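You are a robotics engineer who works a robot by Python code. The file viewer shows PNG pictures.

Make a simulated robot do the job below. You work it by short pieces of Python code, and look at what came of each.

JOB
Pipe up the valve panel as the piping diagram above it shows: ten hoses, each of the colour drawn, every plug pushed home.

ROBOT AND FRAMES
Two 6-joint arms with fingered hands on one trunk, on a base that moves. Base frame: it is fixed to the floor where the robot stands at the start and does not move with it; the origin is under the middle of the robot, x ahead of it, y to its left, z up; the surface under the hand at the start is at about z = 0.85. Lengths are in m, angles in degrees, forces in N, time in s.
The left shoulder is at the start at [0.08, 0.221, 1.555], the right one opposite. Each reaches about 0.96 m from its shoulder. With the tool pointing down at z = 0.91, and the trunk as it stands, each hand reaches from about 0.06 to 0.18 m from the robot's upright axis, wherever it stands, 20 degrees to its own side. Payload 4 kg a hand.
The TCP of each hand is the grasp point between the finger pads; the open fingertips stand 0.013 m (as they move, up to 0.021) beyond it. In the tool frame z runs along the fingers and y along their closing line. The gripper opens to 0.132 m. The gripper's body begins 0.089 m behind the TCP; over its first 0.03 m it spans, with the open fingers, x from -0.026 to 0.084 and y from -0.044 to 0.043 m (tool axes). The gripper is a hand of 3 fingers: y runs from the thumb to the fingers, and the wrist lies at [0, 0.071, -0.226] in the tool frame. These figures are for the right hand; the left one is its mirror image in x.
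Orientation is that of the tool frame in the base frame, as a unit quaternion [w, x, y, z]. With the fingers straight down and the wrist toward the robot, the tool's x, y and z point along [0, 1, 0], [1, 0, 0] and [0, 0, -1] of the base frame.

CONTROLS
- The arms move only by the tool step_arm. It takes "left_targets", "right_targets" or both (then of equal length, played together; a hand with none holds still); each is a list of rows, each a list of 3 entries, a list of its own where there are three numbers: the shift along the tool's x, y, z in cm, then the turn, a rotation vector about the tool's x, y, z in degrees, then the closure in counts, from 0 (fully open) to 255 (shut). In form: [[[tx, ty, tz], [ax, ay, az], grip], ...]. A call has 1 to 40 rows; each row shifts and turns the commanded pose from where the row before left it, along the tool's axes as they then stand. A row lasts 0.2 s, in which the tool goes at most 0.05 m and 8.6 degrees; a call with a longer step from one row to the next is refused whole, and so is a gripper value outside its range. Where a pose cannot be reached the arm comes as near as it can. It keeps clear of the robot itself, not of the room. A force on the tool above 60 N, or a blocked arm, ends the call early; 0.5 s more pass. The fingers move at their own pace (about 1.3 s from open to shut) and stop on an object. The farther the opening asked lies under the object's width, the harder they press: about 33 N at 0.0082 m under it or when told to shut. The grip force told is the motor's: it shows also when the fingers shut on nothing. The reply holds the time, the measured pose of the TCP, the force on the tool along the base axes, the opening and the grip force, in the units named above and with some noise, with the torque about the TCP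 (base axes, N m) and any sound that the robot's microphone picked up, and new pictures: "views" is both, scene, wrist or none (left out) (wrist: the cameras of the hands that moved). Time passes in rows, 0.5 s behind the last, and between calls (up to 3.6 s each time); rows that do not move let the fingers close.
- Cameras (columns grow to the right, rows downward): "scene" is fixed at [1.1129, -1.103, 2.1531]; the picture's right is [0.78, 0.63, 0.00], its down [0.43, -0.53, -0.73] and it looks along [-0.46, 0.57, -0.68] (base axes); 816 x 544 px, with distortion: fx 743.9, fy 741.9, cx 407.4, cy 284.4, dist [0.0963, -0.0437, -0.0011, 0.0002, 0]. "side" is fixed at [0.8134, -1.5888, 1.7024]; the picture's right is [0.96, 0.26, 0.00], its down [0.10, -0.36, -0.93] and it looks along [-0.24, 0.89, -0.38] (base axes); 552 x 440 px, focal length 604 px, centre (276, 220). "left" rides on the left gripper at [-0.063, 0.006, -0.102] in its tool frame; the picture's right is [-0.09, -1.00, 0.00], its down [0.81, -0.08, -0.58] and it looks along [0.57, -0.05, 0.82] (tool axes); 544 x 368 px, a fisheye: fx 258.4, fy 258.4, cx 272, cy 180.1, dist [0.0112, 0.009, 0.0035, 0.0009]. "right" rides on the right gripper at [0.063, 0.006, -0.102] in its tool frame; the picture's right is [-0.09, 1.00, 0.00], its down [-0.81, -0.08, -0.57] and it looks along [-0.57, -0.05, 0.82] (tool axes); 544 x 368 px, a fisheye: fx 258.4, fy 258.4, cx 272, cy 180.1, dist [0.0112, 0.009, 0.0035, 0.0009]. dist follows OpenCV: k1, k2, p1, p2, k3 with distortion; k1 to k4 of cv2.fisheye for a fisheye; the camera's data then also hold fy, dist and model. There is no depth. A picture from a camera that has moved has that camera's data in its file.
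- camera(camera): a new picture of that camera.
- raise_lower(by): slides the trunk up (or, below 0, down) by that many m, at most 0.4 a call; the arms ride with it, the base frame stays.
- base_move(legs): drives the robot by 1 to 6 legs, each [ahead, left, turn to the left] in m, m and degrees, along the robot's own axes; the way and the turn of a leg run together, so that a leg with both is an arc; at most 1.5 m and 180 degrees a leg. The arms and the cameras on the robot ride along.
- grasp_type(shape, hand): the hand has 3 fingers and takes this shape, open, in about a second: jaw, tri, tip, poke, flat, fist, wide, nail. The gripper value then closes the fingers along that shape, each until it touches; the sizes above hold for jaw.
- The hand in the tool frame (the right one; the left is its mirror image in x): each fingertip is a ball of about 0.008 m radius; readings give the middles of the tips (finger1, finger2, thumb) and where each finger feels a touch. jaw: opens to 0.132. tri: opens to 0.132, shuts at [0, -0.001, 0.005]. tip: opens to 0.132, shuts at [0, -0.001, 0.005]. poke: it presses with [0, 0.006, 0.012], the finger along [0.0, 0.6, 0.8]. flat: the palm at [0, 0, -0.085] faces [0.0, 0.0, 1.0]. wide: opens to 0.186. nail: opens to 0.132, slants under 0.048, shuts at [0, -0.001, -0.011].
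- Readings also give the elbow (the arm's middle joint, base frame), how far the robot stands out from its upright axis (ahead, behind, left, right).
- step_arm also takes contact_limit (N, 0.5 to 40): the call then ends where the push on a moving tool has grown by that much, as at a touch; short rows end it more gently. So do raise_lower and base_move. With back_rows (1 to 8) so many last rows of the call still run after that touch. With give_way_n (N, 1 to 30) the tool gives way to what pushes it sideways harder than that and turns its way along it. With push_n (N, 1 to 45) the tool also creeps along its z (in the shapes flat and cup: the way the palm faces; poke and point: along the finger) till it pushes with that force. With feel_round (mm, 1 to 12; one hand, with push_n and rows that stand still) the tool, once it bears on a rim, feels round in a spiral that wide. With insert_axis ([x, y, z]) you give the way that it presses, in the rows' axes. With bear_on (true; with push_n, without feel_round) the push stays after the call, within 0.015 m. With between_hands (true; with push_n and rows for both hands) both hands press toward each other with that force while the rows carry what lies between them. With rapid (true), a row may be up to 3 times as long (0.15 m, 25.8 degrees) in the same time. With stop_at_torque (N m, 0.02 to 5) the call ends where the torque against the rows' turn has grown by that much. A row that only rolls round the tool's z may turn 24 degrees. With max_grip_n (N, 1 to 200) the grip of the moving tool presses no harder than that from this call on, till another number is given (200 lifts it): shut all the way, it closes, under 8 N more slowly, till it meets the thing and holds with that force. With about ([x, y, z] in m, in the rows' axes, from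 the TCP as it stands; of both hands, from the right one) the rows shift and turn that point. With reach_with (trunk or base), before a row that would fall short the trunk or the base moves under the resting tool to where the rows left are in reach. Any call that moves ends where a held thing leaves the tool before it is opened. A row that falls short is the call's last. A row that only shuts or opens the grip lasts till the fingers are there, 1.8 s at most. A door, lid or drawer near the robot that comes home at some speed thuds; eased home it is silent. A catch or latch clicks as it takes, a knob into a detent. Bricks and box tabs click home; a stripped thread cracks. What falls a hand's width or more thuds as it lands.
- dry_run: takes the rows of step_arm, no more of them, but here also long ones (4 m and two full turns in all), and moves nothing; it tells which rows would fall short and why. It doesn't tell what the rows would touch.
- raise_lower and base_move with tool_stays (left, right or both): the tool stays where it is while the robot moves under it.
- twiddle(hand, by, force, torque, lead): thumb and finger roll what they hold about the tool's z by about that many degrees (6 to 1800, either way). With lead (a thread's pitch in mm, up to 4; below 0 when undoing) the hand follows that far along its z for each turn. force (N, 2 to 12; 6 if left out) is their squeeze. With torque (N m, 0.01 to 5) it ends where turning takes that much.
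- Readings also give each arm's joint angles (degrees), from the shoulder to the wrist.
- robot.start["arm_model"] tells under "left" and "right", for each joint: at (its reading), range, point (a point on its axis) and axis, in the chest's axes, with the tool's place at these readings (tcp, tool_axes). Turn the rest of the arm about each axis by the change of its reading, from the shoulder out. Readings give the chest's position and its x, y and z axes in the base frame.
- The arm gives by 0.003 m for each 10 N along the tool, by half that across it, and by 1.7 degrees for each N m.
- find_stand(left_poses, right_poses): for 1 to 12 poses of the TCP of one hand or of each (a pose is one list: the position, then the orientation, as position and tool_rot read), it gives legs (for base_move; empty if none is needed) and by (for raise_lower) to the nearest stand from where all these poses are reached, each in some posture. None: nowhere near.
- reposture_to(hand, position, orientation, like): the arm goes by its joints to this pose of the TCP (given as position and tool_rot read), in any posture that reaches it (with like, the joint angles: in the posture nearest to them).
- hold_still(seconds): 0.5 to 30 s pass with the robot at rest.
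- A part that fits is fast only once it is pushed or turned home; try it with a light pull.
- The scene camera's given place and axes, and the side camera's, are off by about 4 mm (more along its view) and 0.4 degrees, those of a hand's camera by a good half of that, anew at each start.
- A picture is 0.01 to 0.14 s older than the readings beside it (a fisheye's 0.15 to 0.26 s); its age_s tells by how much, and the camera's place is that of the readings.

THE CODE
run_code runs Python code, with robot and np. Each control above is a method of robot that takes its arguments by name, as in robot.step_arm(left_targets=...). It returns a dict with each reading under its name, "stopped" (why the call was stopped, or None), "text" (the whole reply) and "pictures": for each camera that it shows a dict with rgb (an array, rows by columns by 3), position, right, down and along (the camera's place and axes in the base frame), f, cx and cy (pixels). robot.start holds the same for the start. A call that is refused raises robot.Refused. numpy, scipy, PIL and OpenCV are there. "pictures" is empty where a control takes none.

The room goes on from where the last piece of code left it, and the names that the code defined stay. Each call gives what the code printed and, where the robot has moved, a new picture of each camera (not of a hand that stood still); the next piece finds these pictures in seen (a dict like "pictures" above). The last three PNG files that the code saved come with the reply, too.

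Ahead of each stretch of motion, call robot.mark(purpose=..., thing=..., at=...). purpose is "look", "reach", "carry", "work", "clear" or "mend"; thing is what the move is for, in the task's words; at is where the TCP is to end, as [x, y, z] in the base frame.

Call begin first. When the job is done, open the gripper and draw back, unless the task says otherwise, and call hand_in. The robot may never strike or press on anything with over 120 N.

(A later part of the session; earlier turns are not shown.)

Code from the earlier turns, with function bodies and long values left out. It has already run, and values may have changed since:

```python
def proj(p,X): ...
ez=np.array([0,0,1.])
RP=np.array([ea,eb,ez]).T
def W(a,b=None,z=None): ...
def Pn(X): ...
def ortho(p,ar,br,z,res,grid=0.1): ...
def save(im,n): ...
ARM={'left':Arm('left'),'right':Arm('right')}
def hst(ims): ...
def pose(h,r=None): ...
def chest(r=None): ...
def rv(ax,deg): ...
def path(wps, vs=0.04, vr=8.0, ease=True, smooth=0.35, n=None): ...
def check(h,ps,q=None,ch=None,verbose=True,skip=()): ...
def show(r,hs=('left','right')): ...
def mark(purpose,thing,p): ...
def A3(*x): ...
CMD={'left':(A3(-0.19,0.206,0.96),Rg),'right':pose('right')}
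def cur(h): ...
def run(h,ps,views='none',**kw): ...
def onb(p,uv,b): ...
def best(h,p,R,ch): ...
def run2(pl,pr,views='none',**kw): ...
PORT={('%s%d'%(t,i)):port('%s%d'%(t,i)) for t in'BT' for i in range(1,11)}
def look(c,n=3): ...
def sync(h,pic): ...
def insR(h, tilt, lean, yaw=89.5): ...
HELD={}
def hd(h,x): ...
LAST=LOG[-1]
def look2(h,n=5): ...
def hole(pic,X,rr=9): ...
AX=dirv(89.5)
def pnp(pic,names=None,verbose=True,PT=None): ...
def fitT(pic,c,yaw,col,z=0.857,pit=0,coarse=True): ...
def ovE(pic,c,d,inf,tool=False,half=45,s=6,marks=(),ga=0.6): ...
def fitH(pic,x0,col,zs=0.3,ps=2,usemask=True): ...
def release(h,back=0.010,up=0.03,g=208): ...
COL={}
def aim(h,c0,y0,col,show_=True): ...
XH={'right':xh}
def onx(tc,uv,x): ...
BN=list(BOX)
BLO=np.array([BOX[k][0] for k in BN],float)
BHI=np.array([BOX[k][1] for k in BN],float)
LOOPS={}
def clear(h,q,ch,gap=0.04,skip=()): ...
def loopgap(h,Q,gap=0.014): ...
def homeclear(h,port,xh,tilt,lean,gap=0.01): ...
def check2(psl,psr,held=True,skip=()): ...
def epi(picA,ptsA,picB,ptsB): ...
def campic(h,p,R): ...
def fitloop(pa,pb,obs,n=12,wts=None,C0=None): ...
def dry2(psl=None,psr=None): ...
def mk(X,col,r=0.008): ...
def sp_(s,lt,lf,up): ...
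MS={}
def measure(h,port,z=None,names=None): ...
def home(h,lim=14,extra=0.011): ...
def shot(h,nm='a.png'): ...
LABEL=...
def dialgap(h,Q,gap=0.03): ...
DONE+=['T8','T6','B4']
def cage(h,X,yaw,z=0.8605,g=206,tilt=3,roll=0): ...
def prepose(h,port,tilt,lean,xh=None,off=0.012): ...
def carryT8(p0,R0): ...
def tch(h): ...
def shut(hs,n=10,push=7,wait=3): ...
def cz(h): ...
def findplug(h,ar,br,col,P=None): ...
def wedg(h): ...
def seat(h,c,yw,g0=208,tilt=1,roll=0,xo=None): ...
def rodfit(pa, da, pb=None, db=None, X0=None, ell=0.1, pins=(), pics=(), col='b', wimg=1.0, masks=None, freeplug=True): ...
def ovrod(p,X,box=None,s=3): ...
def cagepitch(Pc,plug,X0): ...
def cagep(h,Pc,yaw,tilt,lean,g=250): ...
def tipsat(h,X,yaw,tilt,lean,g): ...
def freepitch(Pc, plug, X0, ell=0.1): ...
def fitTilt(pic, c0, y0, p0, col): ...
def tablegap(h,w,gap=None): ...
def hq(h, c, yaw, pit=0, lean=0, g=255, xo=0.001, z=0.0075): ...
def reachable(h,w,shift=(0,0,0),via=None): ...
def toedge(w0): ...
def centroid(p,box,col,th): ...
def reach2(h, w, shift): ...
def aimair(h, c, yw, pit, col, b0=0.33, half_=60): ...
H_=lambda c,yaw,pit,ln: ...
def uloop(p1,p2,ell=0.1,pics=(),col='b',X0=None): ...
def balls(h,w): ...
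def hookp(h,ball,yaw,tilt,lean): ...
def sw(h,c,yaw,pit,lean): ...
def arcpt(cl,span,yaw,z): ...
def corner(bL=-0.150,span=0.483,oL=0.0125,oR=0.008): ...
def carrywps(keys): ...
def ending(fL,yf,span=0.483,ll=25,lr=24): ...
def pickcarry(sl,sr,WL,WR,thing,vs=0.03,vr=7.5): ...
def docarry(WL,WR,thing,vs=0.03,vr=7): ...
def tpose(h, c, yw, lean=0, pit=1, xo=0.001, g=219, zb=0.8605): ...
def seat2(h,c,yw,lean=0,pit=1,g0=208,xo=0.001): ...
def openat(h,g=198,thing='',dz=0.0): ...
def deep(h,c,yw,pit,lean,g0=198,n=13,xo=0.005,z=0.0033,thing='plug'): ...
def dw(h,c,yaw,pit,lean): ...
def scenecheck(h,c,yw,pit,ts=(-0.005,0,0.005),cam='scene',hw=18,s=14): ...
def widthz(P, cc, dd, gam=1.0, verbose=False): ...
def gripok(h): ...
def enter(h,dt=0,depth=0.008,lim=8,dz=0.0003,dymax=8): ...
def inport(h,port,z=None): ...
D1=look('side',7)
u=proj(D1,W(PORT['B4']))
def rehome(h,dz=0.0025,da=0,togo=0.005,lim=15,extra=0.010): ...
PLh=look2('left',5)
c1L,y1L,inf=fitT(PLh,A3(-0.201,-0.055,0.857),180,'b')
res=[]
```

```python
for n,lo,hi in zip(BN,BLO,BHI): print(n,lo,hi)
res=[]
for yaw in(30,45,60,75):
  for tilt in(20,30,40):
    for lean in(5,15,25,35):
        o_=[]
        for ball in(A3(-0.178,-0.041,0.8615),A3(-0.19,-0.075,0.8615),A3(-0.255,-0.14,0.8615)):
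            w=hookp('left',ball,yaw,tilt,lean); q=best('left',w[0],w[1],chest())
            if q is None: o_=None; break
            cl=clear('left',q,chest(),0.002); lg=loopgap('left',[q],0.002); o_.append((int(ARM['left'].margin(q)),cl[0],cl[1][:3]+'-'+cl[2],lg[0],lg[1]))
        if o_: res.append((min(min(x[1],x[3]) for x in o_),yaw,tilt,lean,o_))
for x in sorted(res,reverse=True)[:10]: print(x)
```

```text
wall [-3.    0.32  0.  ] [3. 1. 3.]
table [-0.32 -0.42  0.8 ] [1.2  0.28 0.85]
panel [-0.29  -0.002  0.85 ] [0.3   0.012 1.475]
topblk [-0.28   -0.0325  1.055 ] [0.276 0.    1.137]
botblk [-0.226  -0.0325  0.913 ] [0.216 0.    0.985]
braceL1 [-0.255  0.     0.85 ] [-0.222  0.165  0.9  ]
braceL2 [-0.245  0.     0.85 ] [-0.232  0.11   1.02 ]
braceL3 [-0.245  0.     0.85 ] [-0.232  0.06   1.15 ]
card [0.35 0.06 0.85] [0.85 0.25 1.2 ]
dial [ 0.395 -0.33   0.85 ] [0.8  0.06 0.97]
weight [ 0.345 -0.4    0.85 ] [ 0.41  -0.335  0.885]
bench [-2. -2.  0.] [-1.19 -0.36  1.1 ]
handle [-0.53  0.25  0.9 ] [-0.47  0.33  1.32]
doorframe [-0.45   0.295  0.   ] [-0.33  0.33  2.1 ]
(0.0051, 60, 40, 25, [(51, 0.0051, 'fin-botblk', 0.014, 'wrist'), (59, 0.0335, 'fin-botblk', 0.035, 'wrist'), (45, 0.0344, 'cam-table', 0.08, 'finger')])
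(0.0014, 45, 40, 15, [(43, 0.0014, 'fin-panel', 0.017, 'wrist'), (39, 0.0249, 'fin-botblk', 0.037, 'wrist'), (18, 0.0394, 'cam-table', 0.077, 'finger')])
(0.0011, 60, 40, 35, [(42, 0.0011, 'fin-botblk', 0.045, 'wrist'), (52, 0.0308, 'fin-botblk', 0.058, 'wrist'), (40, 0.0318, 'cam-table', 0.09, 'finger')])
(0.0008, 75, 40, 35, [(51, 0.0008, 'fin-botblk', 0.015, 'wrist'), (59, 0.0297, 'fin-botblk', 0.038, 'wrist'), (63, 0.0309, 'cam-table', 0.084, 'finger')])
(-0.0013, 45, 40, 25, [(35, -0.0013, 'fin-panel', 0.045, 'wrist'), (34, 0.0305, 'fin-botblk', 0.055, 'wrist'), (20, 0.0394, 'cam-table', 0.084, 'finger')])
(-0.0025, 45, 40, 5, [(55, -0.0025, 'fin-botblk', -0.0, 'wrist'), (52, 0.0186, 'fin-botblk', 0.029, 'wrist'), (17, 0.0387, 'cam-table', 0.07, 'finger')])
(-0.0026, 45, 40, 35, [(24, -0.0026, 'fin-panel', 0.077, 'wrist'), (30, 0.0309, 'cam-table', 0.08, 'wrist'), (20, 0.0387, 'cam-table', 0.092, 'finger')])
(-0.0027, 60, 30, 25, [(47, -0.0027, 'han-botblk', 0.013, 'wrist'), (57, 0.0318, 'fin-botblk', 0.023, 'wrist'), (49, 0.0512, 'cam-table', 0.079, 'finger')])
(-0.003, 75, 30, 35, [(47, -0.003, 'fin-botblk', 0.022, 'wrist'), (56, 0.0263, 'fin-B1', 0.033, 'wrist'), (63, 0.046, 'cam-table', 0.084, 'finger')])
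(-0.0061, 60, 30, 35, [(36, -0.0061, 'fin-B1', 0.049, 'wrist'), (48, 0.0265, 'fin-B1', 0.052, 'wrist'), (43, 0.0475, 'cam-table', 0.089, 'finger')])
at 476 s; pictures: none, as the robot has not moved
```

```python
h='right'; Pg=look2(h,7); xh,inf=fitH(Pg,[-4.5,0.8,2.8,0,0],'y',ps=3); print(np.round(xh,1),inf['bloom'],inf['rms']); XH[h]=xh; HELD[h]=hd(h,xh); save(ovE(Pg,*HELD[h],inf,True,half=50,s=6),'a.png')
preR=prepose('right','T6',1,22); print(homeclear('right','T6',xh,1,22),homeclear('right','T6',xh,0,22))
relL,wpL=release('left',back=0.014,up=0.026,g=210)
hk0=hookp('left',A3(-0.178,-0.0415,0.8615),60,40,25); hovL=(hk0[0]+A3(-0.018,-0.028,0.024),hk0[1],255)
WLp=wpL+[(A3(-0.082,-0.20,0.968),insR('left',12,10,88),220),(A3(-0.185,-0.262,0.95),insR('left',22,20,80),240),(A3(-0.245,-0.18,0.915),insR('left',36,24,66),255),hovL]
psl=relL+path(WLp,vs=0.036,vr=7)
WRp=[cur('right'),dw('right',(0.115,-0.305,1.07),62,4,32),dw('right',(0.04,-0.19,1.085),84,2,28),(preR[0]-0.02*AX+A3(0,0,0.002),preR[1],255),preR]
psr=path(WRp,vs=0.03,vr=7); psr=[cur('right')]*8+psr
ol,orr=check2(psl,psr,held=False,skip=('B4','T6')); ok=dry2(psl,psr); print(np.round(ol['m']),np.round(orr['m'])); print([loopgap('left',[q],0.02)[0] for q in ol['Q']]); print([loopgap('right',[q])[0] for q in orr['Q']])
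```

```text
[-6.1  0.7  2.8 -4.6 -7. ] -0.3 0.28
(8, (0.0074, 'finger', 'T7')) (7, (0.007, 'finger', 'T7'))
left n 20 ikerr 0.0000 margin 16.5@7 [-28.   1.  93. -33. -98. -64.] maxstep 11 clear -0.004 flange-T4@0 end [   7.    6.   67.    3.  -37. -107.]
right n 22 ikerr 0.0000 margin -2.6@16 [ -19.    1.  113.  -13. -118.  -68.] maxstep 7 clear 0.031 hand-topblk@21 end [ -19.   20.   87.  -19. -109.  -79.]
arms ((np.float64(0.148), 'wrist', 'wrist'), 7) loops (0.014, 'finger', 'h3', 0, array([-0.028, -0.076,  0.933])) (0.043, 'finger', 'h8', 21, array([ 0.134, -0.079,  1.074]))
left row max 3.4 cm 5.1 deg; right row max 3.0 cm 5.0 deg; 
dry: right hand would fall short: row 15, 16 (row 15: joint 5 at its end (1 is at the shoulder); short by 0.011 m and 2.0 degrees; no clear posture reaches the last pose from here; it does with the base 0.1 m ahead and 0.0 to the left; with reach_with the robot looks for a place from which the rows are in reach)
left fingertips at the last pose, as now bent (base frame): [[0.332, -0.152, 0.89], [0.345, -0.139, 0.904], [0.326, -0.126, 0.889]]
right fingertips at the last pose, as now bent (base frame): [[0.485, -0.282, 1.076], [0.497, -0.261, 1.078], [0.512, -0.283, 1.07]]
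[27. 27. 27. 24. 20. 18. 17. 17. 20. 27. 36. 37. 41. 47. 53. 57. 62. 64. 65. 65.] [13. 13. 13. 13. 13. 13. 13. 13. 12. 10.  8.  5.  3.  0. -1. -2. -3. -1.  1.  3.  5.  6.]
[0.013, 0.013, 0.013, 0.019, 0.019, 0.026, 0.031, 0.032, 0.036, 0.035, 0.047, 0.055, 0.038, 0.033, 0.043, 0.039, 0.037, 0.046, 0.052, 0.046]
[0.099, 0.099, 0.099, 0.099, 0.099, 0.099, 0.099, 0.099, 0.096, 0.091, 0.093, 0.103, 0.108, 0.096, 0.087, 0.08, 0.074, 0.062, 0.051, 0.046, 0.045, 0.043]
at 476 s; pictures: scene, side, a.png
```

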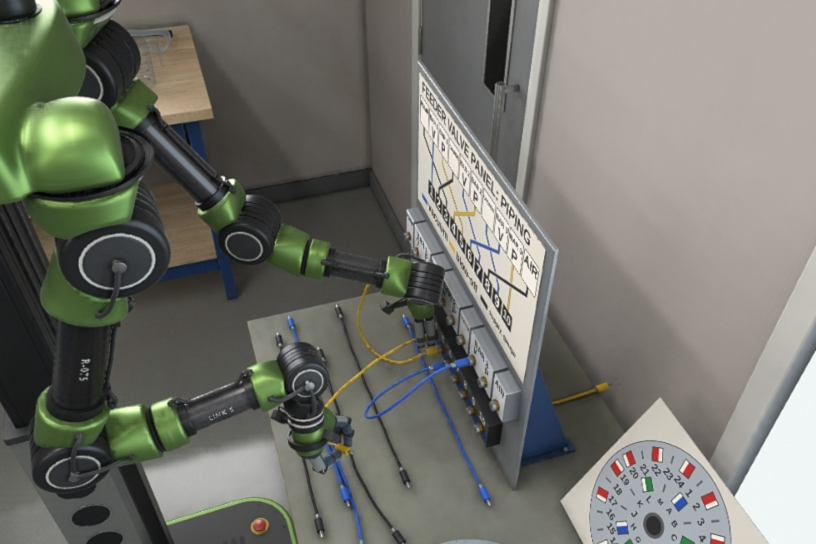

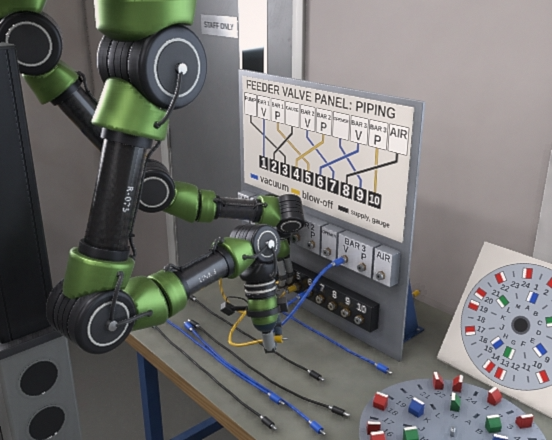

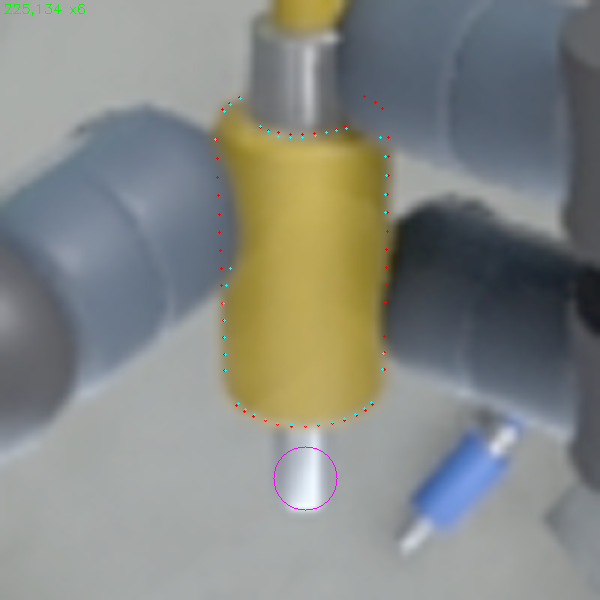

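```python
preR=prepose('right','T6',-0.0,24); print(homeclear('right','T6',xh,0,24),homeclear('right','T6',xh,-2,24),homeclear('right','T6',xh,-4,24))
WRp=[cur('right'),dw('right',(0.115,-0.300,1.06),64,10,35),dw('right',(0.04,-0.185,1.078),84,10,33),(preR[0]-0.022*AX+A3(0,0,0.001),rv(A3(1,0,0),3)@preR[1],255),preR]
psr=path(WRp,vs=0.03,vr=7); psr=[cur('right')]*8+psr
ol,orr=check2(psl,psr,held=False,skip=('B4','T6')); ok=dry2(psl,psr); print(np.round(orr['m']))
if ok and orr['margin']>1 and orr['clear']>0.01:
    mark('clear','yellow hose seated in port 4',wpL[1][0]); r=run2(psl[:6],psr[:6])
    mark('carry','yellow hose to BAR 2 P; left hand to the rear blue hose',preR[0]); r=run2(psl[6:],psr[6:],views='wrist'); show(r); tch('right'); print(wedg('right'))
```

```text
(8, (0.0065, 'finger', 'T7')) (7, (0.0025, 'wrist', 'panel')) (6, (-0.0054, 'wrist', 'panel'))
left n 20 ikerr 0.0000 margin 16.5@7 [-28.   1.  93. -33. -98. -64.] maxstep 11 clear -0.004 flange-T4@0 end [   7.    6.   67.    3.  -37. -107.]
right n 22 ikerr 0.0000 margin 6.3@21 [ -18.   20.   87.  -17. -109.  -80.] maxstep 8 clear 0.029 hand-topblk@21 end [ -18.   20.   87.  -17. -109.  -80.]
arms ((np.float64(0.148), 'wrist', 'wrist'), 7) loops (0.014, 'finger', 'h3', 0, array([-0.028, -0.076,  0.933])) (0.041, 'finger', 'h8', 21, array([ 0.134, -0.079,  1.074]))
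left row max 3.4 cm 5.1 deg; right row max 2.9 cm 6.1 deg; 
dry: every row is in reach
[13. 13. 13. 13. 13. 13. 13. 13. 13. 13. 14. 14. 14. 12. 10.  9.  9.  8.  7.  6.  6.  6.]
left p [-0.1992 -0.06    0.8942] F [-0.3362 -0.2167  0.3   ] M [-0.0108  0.0168 -0.02  ] gap 0.0001 gf 19.9 q [   6.9    5.2   68.2    3.6  -36.6 -107.5]
right p [ 0.0233 -0.0865  1.0778] F [-0.2821 -0.3007 -0.2   ] M [ 0.0198  0.0247 -0.01  ] gap 0.0144 gf 13.1 q [ -18.3   18.9   89.2  -16.9 -109.6  -79.5]
t 483.1 chest [-0.0073 -0.6439  1.5848] {'stopped': None, 'right_touch': [[0.0088, 0.0076, 0.0033], [-0.0109, 0.0077, 0.0048], [-0.0002, -0.005, 0.0018]], "left joints allow a turn about the tool's z of": [20.0, -120.0], "right joints allow a turn about the tool's z of": [10.0, -90.0]}
right gap 14.4 gf 13.1 tips [[11.6, 3.9], [13.1, 4.0], [-11.5, 2.0]] d [[-2.9, -4.0, -0.6], [1.1, -5.4, 0.8], [-0.6, 6.5, -0.2]]  
-0.9071446589471233
at 483 s; pictures: scene, right, left, side
```

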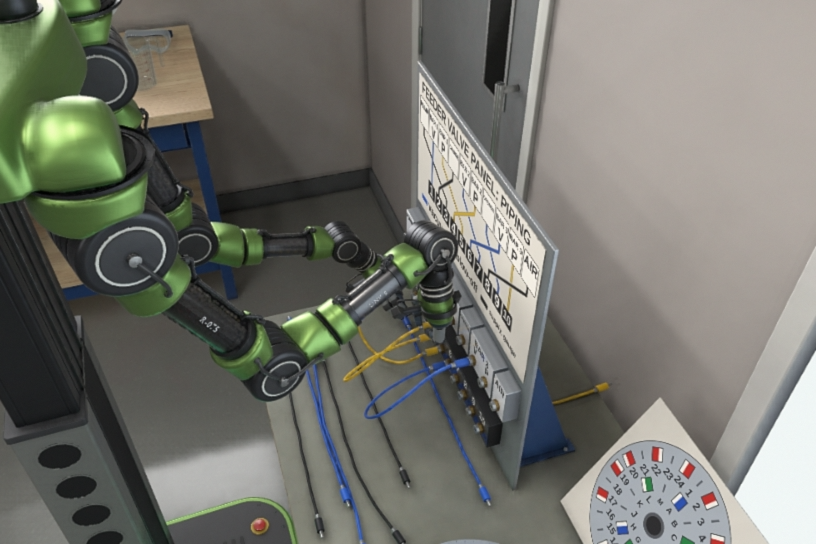

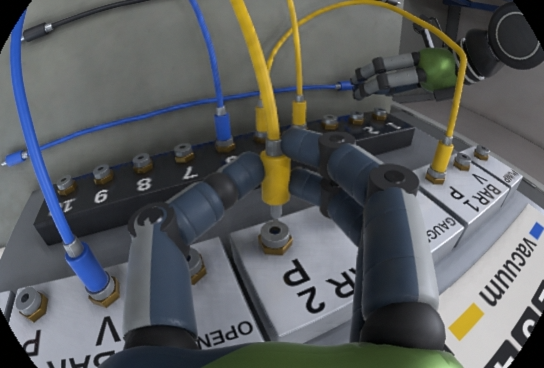

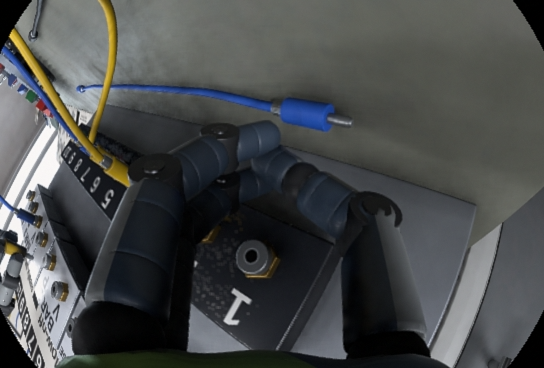

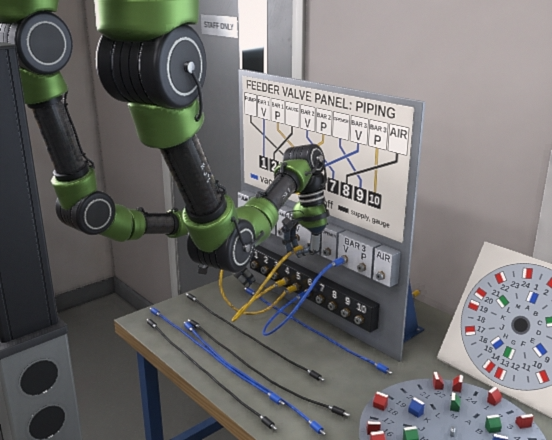

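```python
e=measure('right','T6',z=3.0)
```

```text
pnp [ 0.  -1.7  1.7] [-0.2  -0.01  0.1 ] sd [0.3 0.6 0.4] {'B7': (0.1, -0.2), 'B8': (-0.1, -0.1), 'B9': (-0.0, 0.1), 'B10': (0.1, 0.1), 'T2': (-0.0, -0.0), 'T6': (-0.0, 0.1)}
held [-6.1  0.8  3.  -4.  -4. ] bloom 0.59 rms 0.4 hole [-0.   0.  -0.1] tip-hole [ -0.1 -13.9   2.6] yaw 87.9 pitch 3.9 tilt 0.4
at 483 s; pictures: a.png
```

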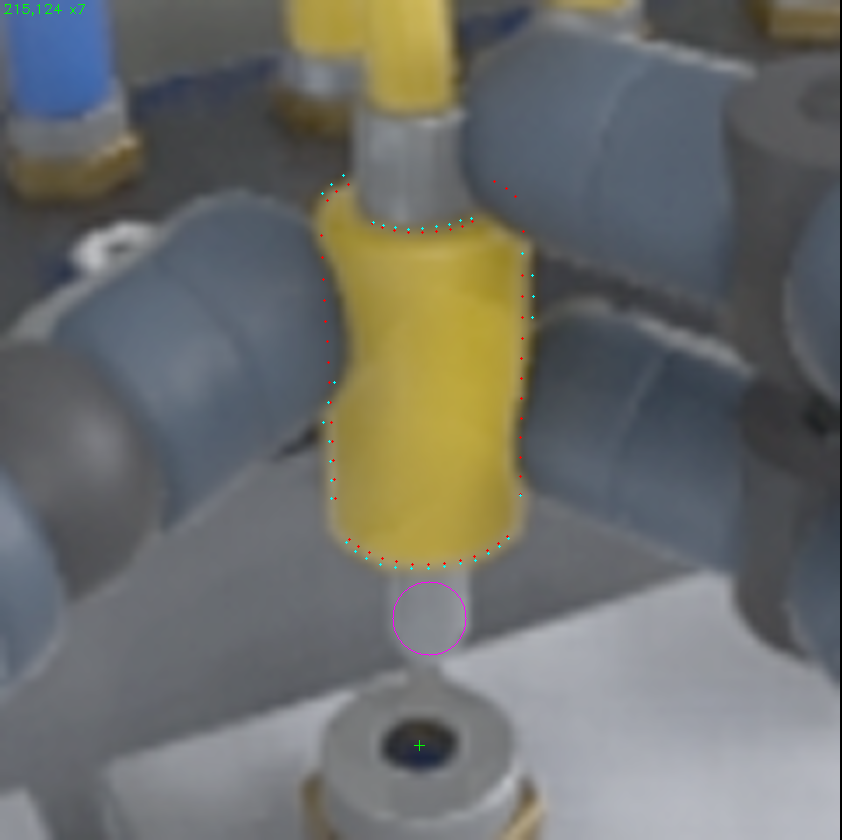

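```python
def enter(h,dt=0,depth=0.008,lim=8,dz=0.0003,dymax=8,lift=0.0):
    m=MS[h]; pt,Rt=m['tcp']; e=m['e']; dist=-(e@AX); tipt=m['tipt']; X0=pt+Rt@tipt-e+A3(0,0,dz)   # the hole, in the frame of the readings
    dy=np.clip(89.5-m['yaw'],-dymax,dymax); R1=rv(ez,dy)@Rt
    ss=np.r_[np.linspace(-dist,-0.003,max(2,int(dist/0.004)+1))[1:],np.arange(-0.001,depth+0.0001,0.0018)]
    ps=[]
    for i,s in enumerate(ss):
        R=rv(A3(1,0,0),dt*np.clip((s-0.003)/0.009,0,1))@(R1 if i else rv(ez,dy*0.7)@Rt); piv=tipt-max(s,0)*m['dd']; ps.append((X0+min(s,0)*AX-R@piv+ez*lift*np.clip((s-0.002)/0.006,0,1),R,255))
    m.update(X0=X0,R1=R1,dt=dt,s=ss[-1])
    mark('work','%s hose, push plug into %s'%(dict(b='blue',y='yellow',k='black')[COL[h]],LABEL[m['port']]),X0+0.013*AX-R1@tipt)
    r=run(h,ps,contact_limit=lim,max_grip_n=18); p,R=pose(h); m['got']=(p+R@tipt-X0)@AX
    print('enter: depth %.1f'%(m['got']*1000),'F',np.round(np.array(r[h+'_contact_force'])@RP,1),'M',np.round(np.array(r[h+'_moment'])@RP,2),'stopped' if r['stopped'] else '',r.get('heard')); tch(h); return r
r=enter('right',dt=0,dz=0.0008,lift=0.0018)
if MS['right']['got']>0.004: r=home('right'); print(DONE)
```

```text
enter: depth 4.9 F [-0.  -7.4 -0.9] M [-0.1  -0.01  0.04]  None
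right gap 13.5 gf 17.8 tips [[13.0, 5.5], [13.1, 4.0], [-11.2, 1.5]] d [[-2.6, -4.7, -1.6], [0.8, -4.3, 0.2], [-0.1, 6.6, 0.1]]  
home: depth 8.1 F [-0.3 -7.   2.2] M [-0.02  0.03  0.03] stopped HEARD None
right gap 0.0134 gf 19.9 touch [[0.009, 0.0089, 0.0042], [-0.0113, 0.0079, 0.0046], [-0.0017, -0.0044, 0.0019]] [-18, -1, 3]
['T3', 'B5', 'B6', 'T8', 'B4']
at 488 s; pictures: scene, right, side
```

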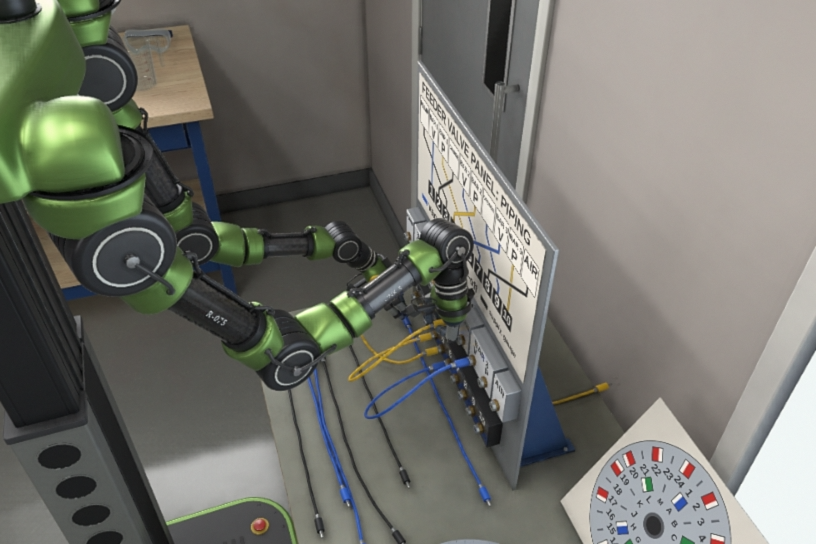

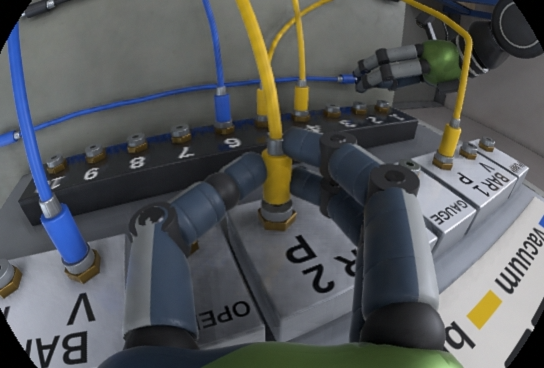

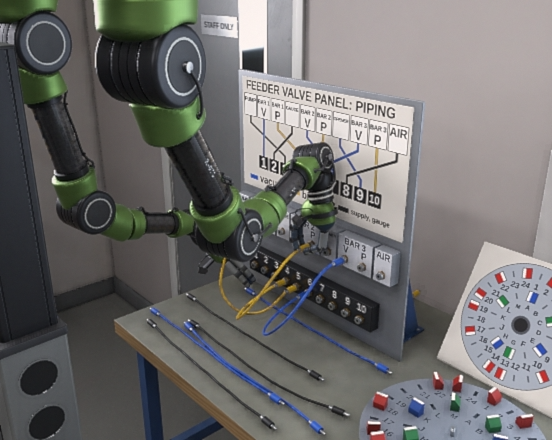

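```python
xh,c,d,P=inport('right','T6',z=3.2); show(LAST,('right',))
```

```text
pnp [-0.7 -2.2  0.6] [-0.04 -0.02  0.08] sd [1.  1.  0.9] {'B7': (0.1, -0.0), 'B8': (-0.1, -0.0), 'B9': (0.1, -0.0), 'B10': (-0.0, 0.1)}
held [-6.1  1.6  3.1 -4.2 -4.8] bloom 0.57 rms 0.58 face-port [-0.2 -4.5  0.8] yaw 89.4 pitch 3.8 tilt -1.1
right p [ 0.0264 -0.0639  1.0747] F [-0.2745 -6.9581  2.2   ] M [-0.0163  0.0252  0.03  ] gap 0.0134 gf 19.9 q [ -17.1   23.1   82.7  -16.6 -107.5  -82.1]
t 487.5 chest [-0.0074 -0.6446  1.5846] {'stopped': "stopped in row 7 (right hand): the force on the tool changed by as much as was asked; the commanded pose now lies on the row's line, as far along as the tool got", 'right_touch': [[0.009, 0.0089, 0.0042], [-0.0113, 0.0079, 0.0046], [-0.0017, -0.0044, 0.0019]], "right joints allow a turn about the tool's z of": [10.0, -90.0], 'stopped in row 7 (right hand)': "the force on the tool changed by as much as was asked; the commanded pose now lies on the row's line, as far along as the tool got"}
at 488 s; pictures: a.png
```

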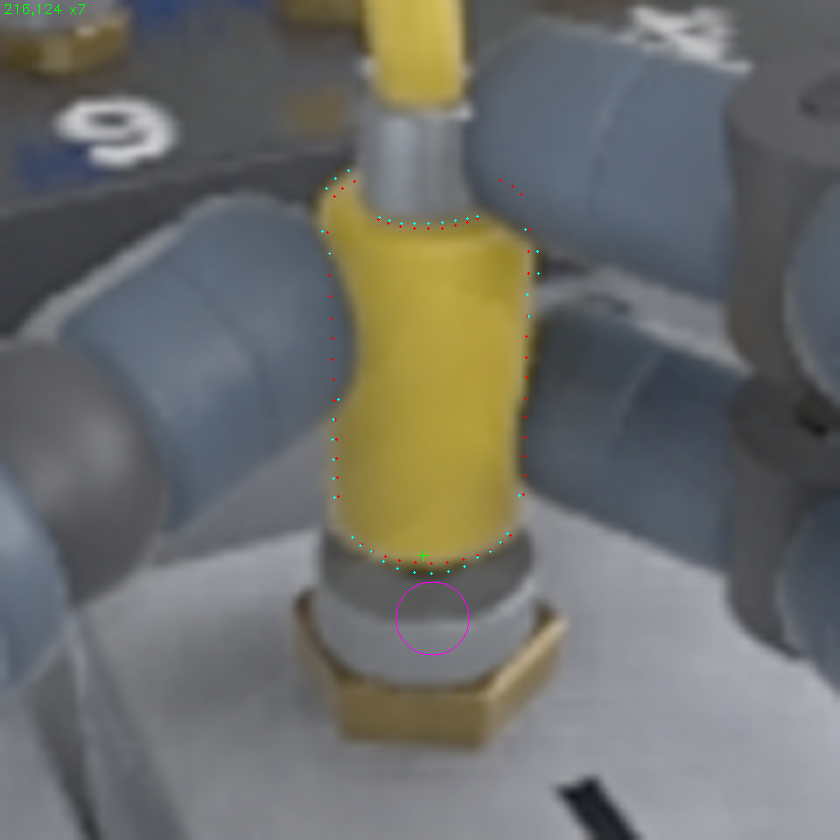

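```python
r=rehome('right',0.0025,-0.0003,lim=14); print(DONE)
```

```text
rehome: depth 12.2 F [ 2.  -9.   2.1] M [-0.08 -0.01  0.01] stopped HEARD snap
right gap 13.1 gf 20.3 tips [[12.5, 3.8], [13.0, 4.7], [-11.2, 1.5]] d [[-3.1, -3.8, 0.1], [0.9, -5.1, -0.8], [-0.8, 5.9, 1.3]] snap stopped in row 10 (right hand): the force on the tool changed by as much as was asked; the commanded pose now lies on the row's line, as far along as the tool got
['T3', 'B5', 'B6', 'T8', 'B4', 'T6']
at 490 s; pictures: scene, right, side
```

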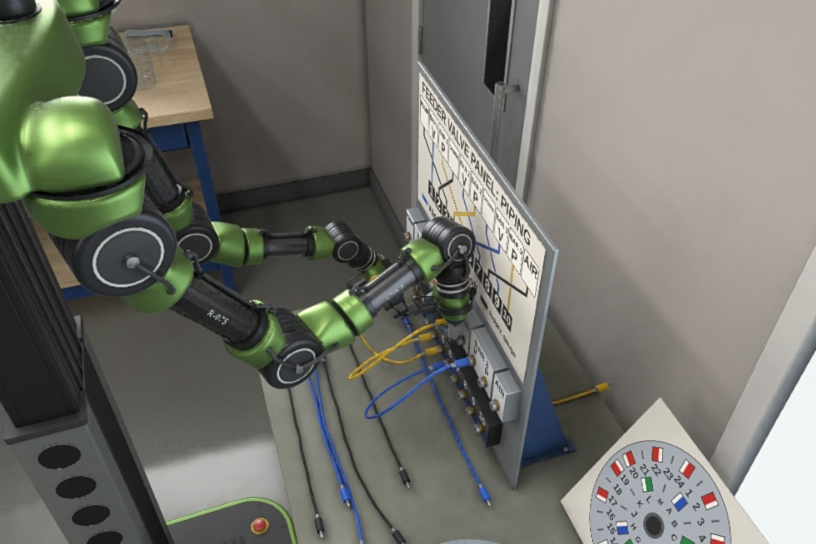

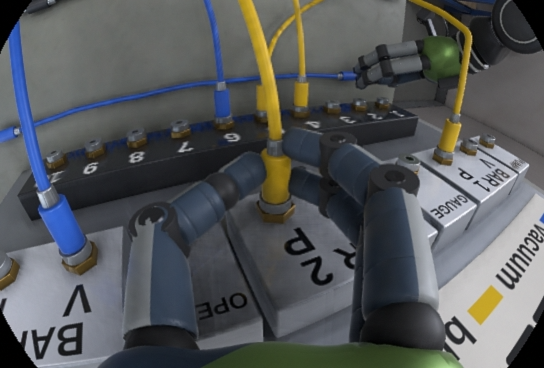

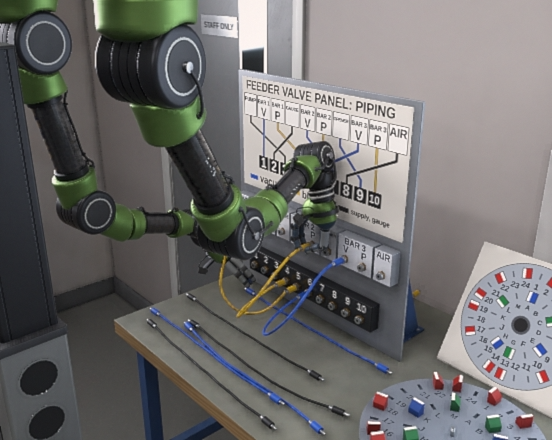

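```python
S1=look('scene',5); D1=look('side',5)
X6=uloop('B4','T6',0.125); X6=rodfit(PORT['B4']-0.036*AX,-AX,PORT['T6']-0.036*AX,-AX,X6,ell=0.125,pics=(S1,D1),col='y',wimg=0.6); print(np.round(X6[::2],3)); LOOPS['h6']=X6
save(hst([ovrod(S1,X6,s=4),ovrod(D1,X6,s=4)]),'a.png')
COL['left']=COL['right']='b'
c1L,y1L,im=aim('left',(-0.2,-0.055),180,'b'); print(LAST['left_fingertips'])
hl=lambda a,b,z,yaw=60,tilt=40,lean=25:hookp('left',A3(a,b,z),yaw,tilt,lean)
dn=path([cur('left'),hl(-0.174,-0.053,0.876),hl(-0.173,-0.0425,0.8635),hl(-0.177,-0.047,0.8615)],vs=0.009,ease=False)
dr=path([dn[-1],hl(-0.184,-0.062,0.8615),hl(-0.212,-0.094,0.8615,64,34,24),hl(-0.262,-0.136,0.8615,72,24,20)],vs=0.011,vr=4)
o=check('left',dn+dr); print([c[0] for c in o['C']]); print(loopgap('left',o['Q'],0.002))
res=[]
for yaw in(88,100,112,120):
  for tilt in(25,32,40):
    for lean in(15,25,32):
        o_=[]
        for ball in(A3(0.215,-0.040,0.8615),A3(0.205,-0.147,0.8615)):
            w=hookp('right',ball,yaw,tilt,lean); q=best('right',w[0],w[1],chest())
            if q is None: o_=None; break
            cl=clear('right',q,chest(),0.002,skip=('dial',)); lg=loopgap('right',[q],0.002); o_.append((int(ARM['right'].margin(q)),cl[0],cl[1][:3]+'-'+cl[2],lg[0],lg[1],dialgap('right',[q],0.002)[0]))
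        if o_: res.append((min(min(x[1],x[3],x[5]) for x in o_),yaw,tilt,lean,o_))
for x in sorted(res,reverse=True)[:6]: print(x)
```

```text
[[-0.072 -0.078  0.933]
 [-0.072 -0.117  0.926]
 [-0.068 -0.155  0.914]
 [-0.056 -0.192  0.909]
 [-0.034 -0.224  0.919]
 [-0.007 -0.239  0.943]
 [ 0.018 -0.236  0.975]
 [ 0.034 -0.216  1.005]
 [ 0.04  -0.187  1.032]
 [ 0.037 -0.153  1.053]
 [ 0.029 -0.117  1.067]
 [ 0.023 -0.078  1.074]]
left plug [-0.2031 -0.0518  0.857 ] 179.6 bloom 0.58 rms 0.17 tool [-16.3 -22.9  26.8]
[[-0.0123, 0.0024, 0.004], [0.0121, 0.0031, 0.0043], [0.0003, -0.0017, 0.0023]]
left n 20 ikerr 0.0000 margin 53.1@5 [   4.   12.   55.    0.  -30. -102.] maxstep 4 clear 0.006 finger-botblk@4 end [  10.    1.   74.  -13.  -49. -100.]
[0.0131, 0.0103, 0.0081, 0.0066, 0.0064, 0.0111, 0.0135, 0.0191, 0.0258, 0.0319, 0.0381, 0.0432, 0.0458, 0.0487, 0.0515, 0.0543, 0.057, 0.0597, 0.0615, 0.0623]
(0.011, 'wrist', 'h3', 4, array([-0.176, -0.145,  1.041]))
(0.0083, 120, 40, 15, [(56, 0.0083, 'fin-B10', 0.058, 'wrist', 0.084), (57, 0.0363, 'cam-table', 0.086, 'finger', 0.082)])
(0.0064, 112, 40, 15, [(58, 0.0064, 'fin-B10', 0.042, 'wrist', 0.095), (56, 0.0363, 'cam-table', 0.078, 'wrist', 0.088)])
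(0.0042, 120, 40, 25, [(50, 0.0042, 'fin-botblk', 0.088, 'wrist', 0.077), (53, 0.0342, 'cam-table', 0.096, 'finger', 0.066)])
(0.0039, 100, 40, 15, [(59, 0.0039, 'fin-B10', 0.016, 'wrist', 0.102), (55, 0.0363, 'cam-table', 0.066, 'wrist', 0.1)])
(0.0032, 112, 40, 25, [(54, 0.0032, 'fin-botblk', 0.071, 'wrist', 0.08), (59, 0.0342, 'cam-table', 0.093, 'finger', 0.07)])
(0.0027, 120, 32, 15, [(55, 0.0027, 'fin-B10', 0.049, 'wrist', 0.089), (60, 0.0507, 'cam-table', 0.072, 'wrist', 0.092)])
at 490 s; pictures: a.png
```

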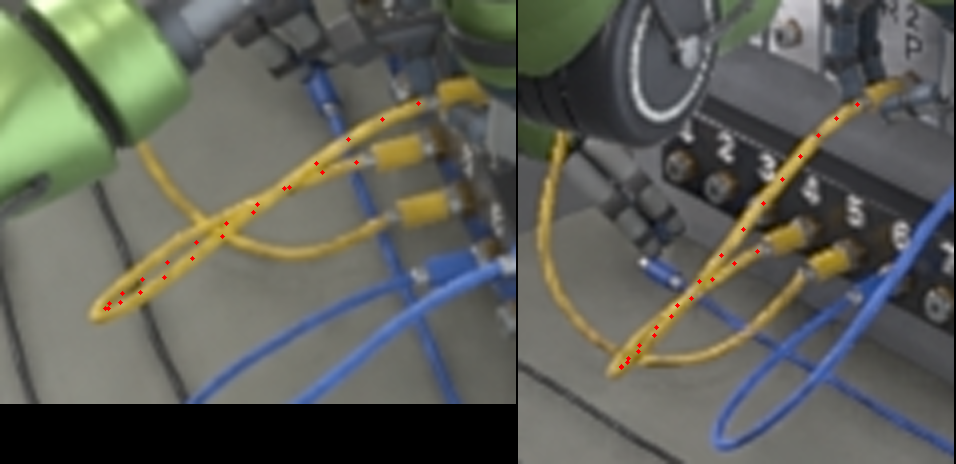

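```python
P=look2('left',7); sync('left',P); u,q_=hole(P,PORT['B1'])[:2] if isinstance(hole(P,PORT['B1']),tuple) else (None,None); print(u,q_,proj(P,W(PORT['B1'])))
print((onb(P,u,PORT['B1'][1])-PORT['B1'])*1000, Pn(P['position']))
im=ortho(P,(-0.30,-0.08),(-0.12,0.02),0.85,0.0003,0.02); save(im,'a.png')
for z in(0.855,0.857,0.859):
    c_,y_,inf=fitT(P,A3(-0.203,-0.052,z),180,'b'); print(c_,y_,inf['bloom'],inf['rms'])
```

```text
[252.1521 254.6037] 114.26327433628319 [253.9535 250.0215]
[-0.3628  0.      2.4201] [-0.2668 -0.1526  0.9317]
[-0.2032 -0.0518  0.857 ] 179.58291415232205 0.57 0.17
[-0.2032 -0.0518  0.857 ] 179.58291415232205 0.57 0.17
[-0.2032 -0.0518  0.857 ] 179.58291415232205 0.57 0.17
at 490 s; pictures: a.png
```

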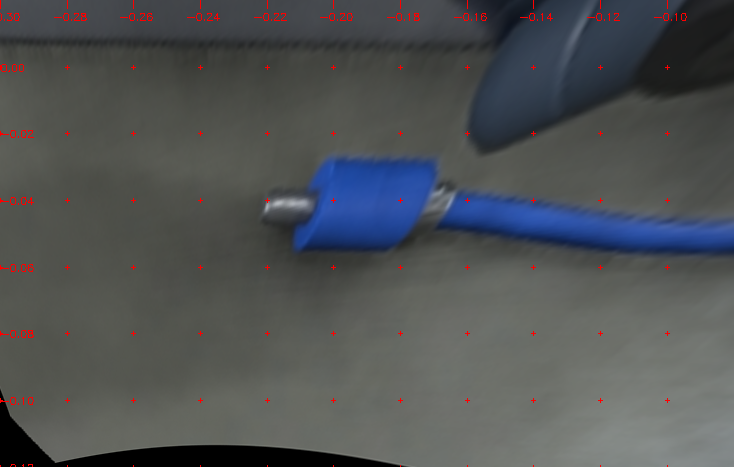

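```python
dn=path([cur('left'),hl(-0.177,-0.053,0.878),hl(-0.176,-0.0422,0.8655),hl(-0.180,-0.047,0.8637)],vs=0.009,ease=False)
dr=path([dn[-1],hl(-0.187,-0.062,0.8635),hl(-0.214,-0.094,0.863,64,34,24),hl(-0.262,-0.136,0.8625,72,24,20)],vs=0.011,vr=4)
relR,wpR=release('right',back=0.014,up=0.028,g=210)
hr=lambda a,b,z,yaw=116,tilt=39,lean=16:hookp('right',A3(a,b,z),yaw,tilt,lean)
hovR=hr(0.232,-0.085,0.90)
WRp=wpR+[(A3(0.12,-0.105,1.122),insR('right',10,26,90),218),(A3(0.215,-0.125,1.08),insR('right',20,22,98),235),(A3(0.238,-0.115,0.97),insR('right',33,18,110),255),hovR]
psr=relR+path(WRp,vs=0.03,vr=7); psl=dn+dr
ol,orr=check2(psl,psr,held=False,skip=('T6','dial')); ok=dry2(psl,psr); print(np.round(orr['m'])); print([loopgap('right',[q],0.02)[0] for q in orr['Q']],dialgap('right',orr['Q']))
if ok and orr['margin']>1 and orr['clear']>0.004 and ol['clear']>0.004:
    mark('reach','rear blue hose, left plug; right hand lets go of BAR 2 P',dn[-1][0]); r=run2(psl[:len(dn)],psr[:len(dn)]); show(r,('left',))
    if np.linalg.norm(r['left_contact_force'])<5:
        mark('work','rear blue hose: drag its left plug out from under the block',dr[-1][0]); r=run2(dr,psr[len(dn):],views='wrist'); show(r)
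```

```text
left n 20 ikerr 0.0000 margin 53.8@5 [   4.   12.   56.    0.  -31. -103.] maxstep 3 clear 0.005 finger-botblk@4 end [  10.    1.   74.  -13.  -49. -100.]
right n 19 ikerr 0.0000 margin 2.5@5 [ -13.   18.   95.  -17. -112.  -84.] maxstep 10 clear 0.004 finger-T7@2 end [  11.   -1.   78.   -7.  -36. -103.]
arms ((np.float64(0.202), 'wrist', 'finger'), 2) loops (0.014, 'wrist', 'h3', 4, array([-0.176, -0.145,  1.041])) (0.001, 'tip', 'h6', 0, array([ 0.023, -0.078,  1.074]))
left row max 1.0 cm 1.7 deg; right row max 2.9 cm 4.1 deg; 
dry: every row is in reach
[ 8.  8.  8.  6.  3.  3.  3.  4.  8. 13. 19. 26. 35. 43. 47. 54. 61. 64. 65.]
[0.004, 0.004, 0.004, 0.006, 0.02, 0.035, 0.03, 0.027, 0.028, 0.028, 0.04, 0.051, 0.052, 0.057, 0.065, 0.075, 0.09, 0.093, 0.089] (0.079, 'cam', 18)
left p [-0.1838 -0.0372  0.8705] F [-0.2279 -0.3848  0.3   ] M [-0.0306 -0.0078  0.01  ] gap 0.0001 gf 19.9 q [   4.3   11.1   56.4    1.3  -30.7 -103.6]
t 491.9 chest [-0.0062 -0.6444  1.5861] {'stopped': None, "left joints allow a turn about the tool's z of": [20.0, -80.0], "right joints allow a turn about the tool's z of": [0.0, -90.0]}
left p [-0.2642 -0.1253  0.8681] F [-0.4278  1.033  -0.1   ] M [ 0.0054 -0.0084  0.    ] gap 0.0001 gf 19.6 q [  10.4    0.6   74.6  -12.6  -48.6 -100.6]
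right p [ 0.2341 -0.0746  0.9093] F [ 0.0897  0.4147 -0.4   ] M [-0.0276  0.006   0.    ] gap 0.0 gf 19.8 q [  11.1   -1.4   78.7   -8.   -35.4 -101.6]
t 495.1 chest [-0.0056 -0.6456  1.5852] {'stopped': None, "left joints allow a turn about the tool's z of": [40.0, -300.0], "right joints allow a turn about the tool's z of": [310.0, -20.0]}
at 495 s; pictures: scene, right, left, side
```

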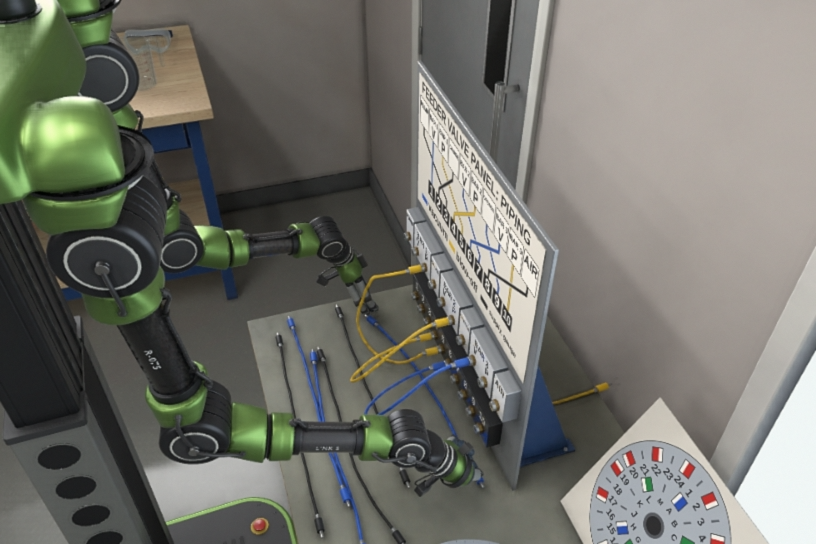

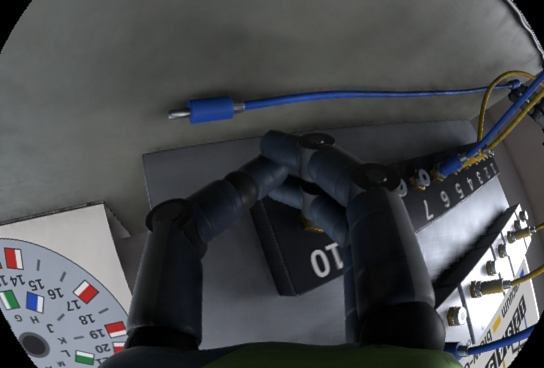

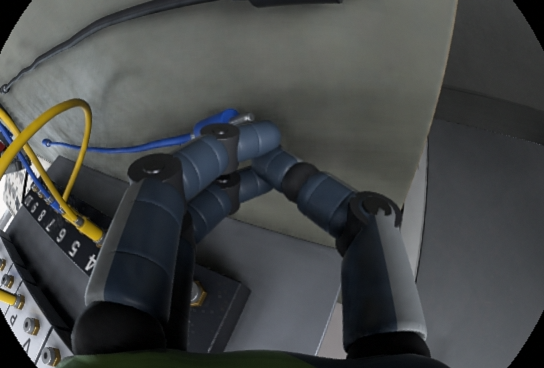

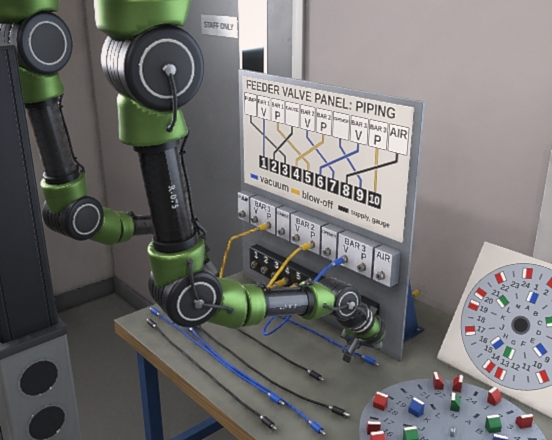

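```python
PL=look2('left',5); sync('left',PL); PR=look2('right',5); sync('right',PR); S1=look('scene',5)
save(hst([ortho(PL,(-0.34,-0.12),(-0.24,-0.02),0.857,0.0004,0.02),ortho(PR,(0.12,0.34),(-0.24,-0.02),0.857,0.0004,0.02)]),'a.png')
save(ortho(S1,(-0.35,0.35),(-0.42,0.0),0.857,0.0006,0.05),'b.png')
cR,yR,inf=fitT(PR,A3(0.25,-0.06,0.857),0,'b'); print(cR,yR,inf['bloom'],inf['rms'])
print(findplug('right',(0.2,0.32),(-0.1,-0.02),'b',PR))
```

```text
[ 0.2535 -0.057   0.857 ] 1.5167340641843015 -0.01 0.11
(array([ 0.2473, -0.0561]), np.float64(171.3745264473221), np.float32(0.0125))
at 495 s; pictures: a.png, b.png
```

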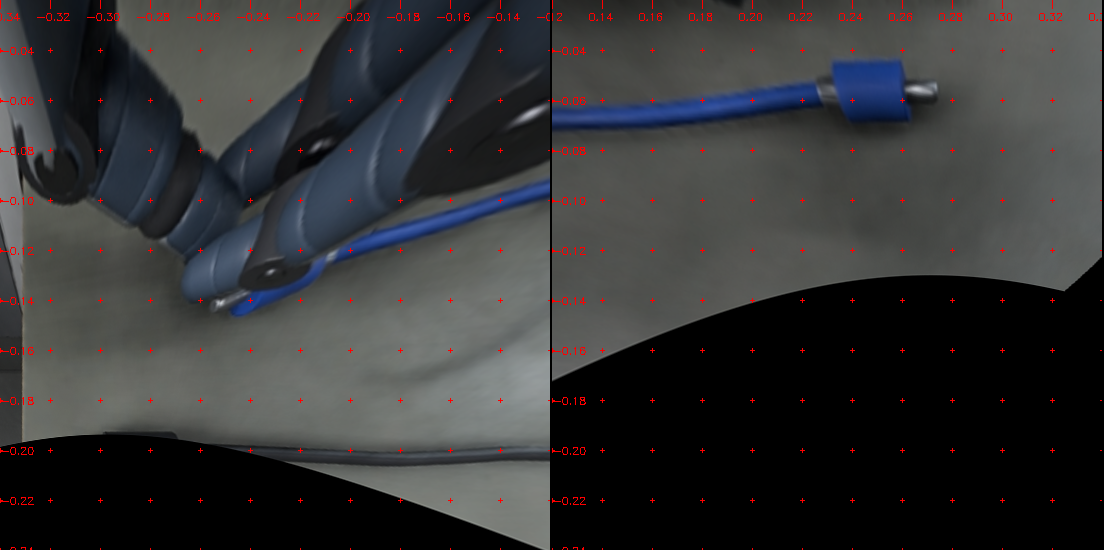

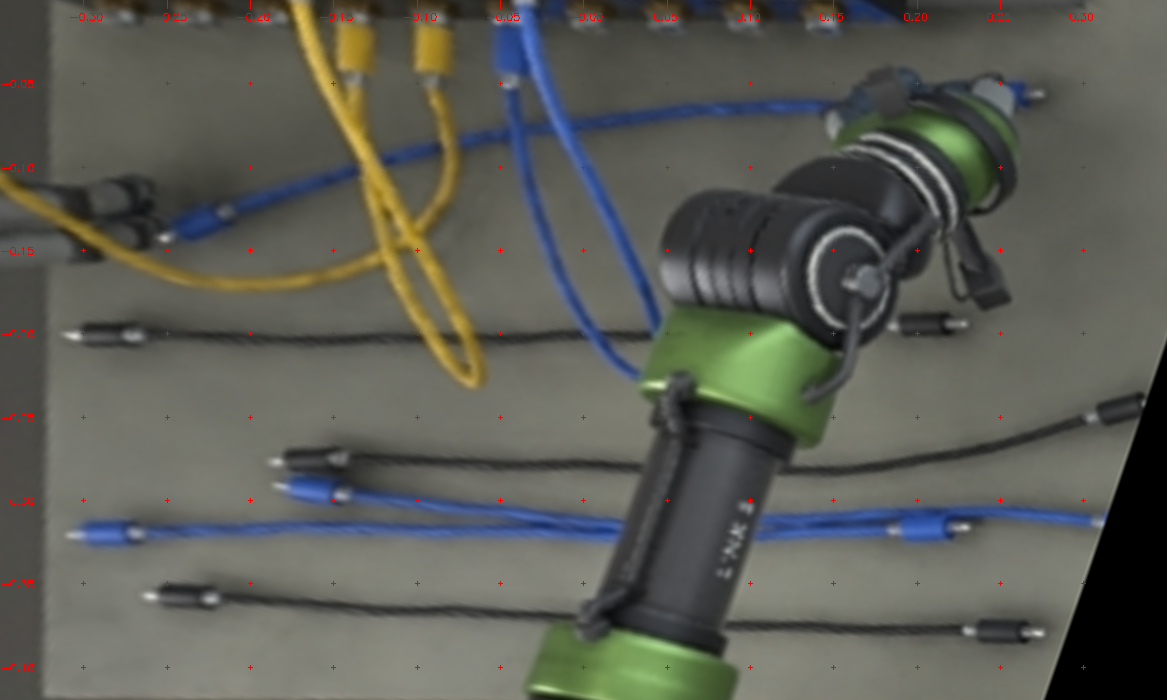

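```python
for c_,yw_ in(((-0.232,-0.131),200),((-0.228,-0.150),205),((-0.245,-0.152),206)):
  for lean in(2,5,8,11):
    w=tpose('left',A3(*c_,0.857),yw_,lean,0); q=best('left',w[0],w[1],chest()); print(c_,lean,int(ARM['left'].margin(q)),clear('left',q,chest(),0.024),loopgap('left',[q],0.024)[:2])
for c_,yw_ in(((0.235,-0.150),-22),((0.232,-0.160),-25),((0.228,-0.170),-25)):
  for lean in(0,3,6):
    w=tpose('right',A3(*c_,0.857),yw_,lean,0); q=best('right',w[0],w[1],chest()); print(c_,lean,int(ARM['right'].margin(q)),clear('right',q,chest(),0.024),loopgap('right',[q],0.024)[:2])
```

```text
(-0.232, -0.131) 2 13 (-0.0137, 'wrist', 'topblk') (0.021, 'hand')
(-0.232, -0.131) 5 13 (-0.0027, 'wrist', 'T1') (0.017, 'hand')
(-0.232, -0.131) 8 13 (0.0085, 'wrist', 'T1') (0.013, 'flange')
(-0.232, -0.131) 11 14 (0.0199, 'wrist', 'T1') (0.009, 'flange')
(-0.228, -0.15) 2 10 (0.005, 'wrist', 'T1') (0.013, 'hand')
(-0.228, -0.15) 5 11 (0.0173, 'wrist', 'T1') (0.01, 'flange')
(-0.228, -0.15) 8 12 (0.0281, 'wrist', 'T1') (0.007, 'flange')
(-0.228, -0.15) 11 13 (0.0389, 'wrist', 'T2') (0.005, 'flange')
(-0.245, -0.152) 2 10 (0.0037, 'wrist', 'T1') (0.027, 'cam')
(-0.245, -0.152) 5 11 (0.016, 'wrist', 'T1') (0.022, 'cam')
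(-0.245, -0.152) 8 12 (0.0285, 'wrist', 'T1') (0.016, 'cam')
(-0.245, -0.152) 11 13 (0.041, 'wrist', 'T1') (0.011, 'cam')
(0.235, -0.15) 0 8 (-0.0117, 'wrist', 'T10') (0.056, 'wrist')
(0.235, -0.15) 3 9 (0.0007, 'wrist', 'T10') (0.052, 'wrist')
(0.235, -0.15) 6 10 (0.0135, 'wrist', 'T10') (0.049, 'wrist')
(0.232, -0.16) 0 7 (-0.0008, 'wrist', 'T10') (0.054, 'cam')
(0.232, -0.16) 3 8 (0.0113, 'wrist', 'T10') (0.05, 'cam')
(0.232, -0.16) 6 9 (0.0239, 'wrist', 'T10') (0.045, 'cam')
(0.228, -0.17) 0 6 (0.0094, 'wrist', 'T10') (0.047, 'cam')
(0.228, -0.17) 3 7 (0.0216, 'wrist', 'T10') (0.043, 'cam')
(0.228, -0.17) 6 9 (0.0343, 'wrist', 'T10') (0.037, 'cam')
at 495 s; pictures: none, as the robot has not moved
```

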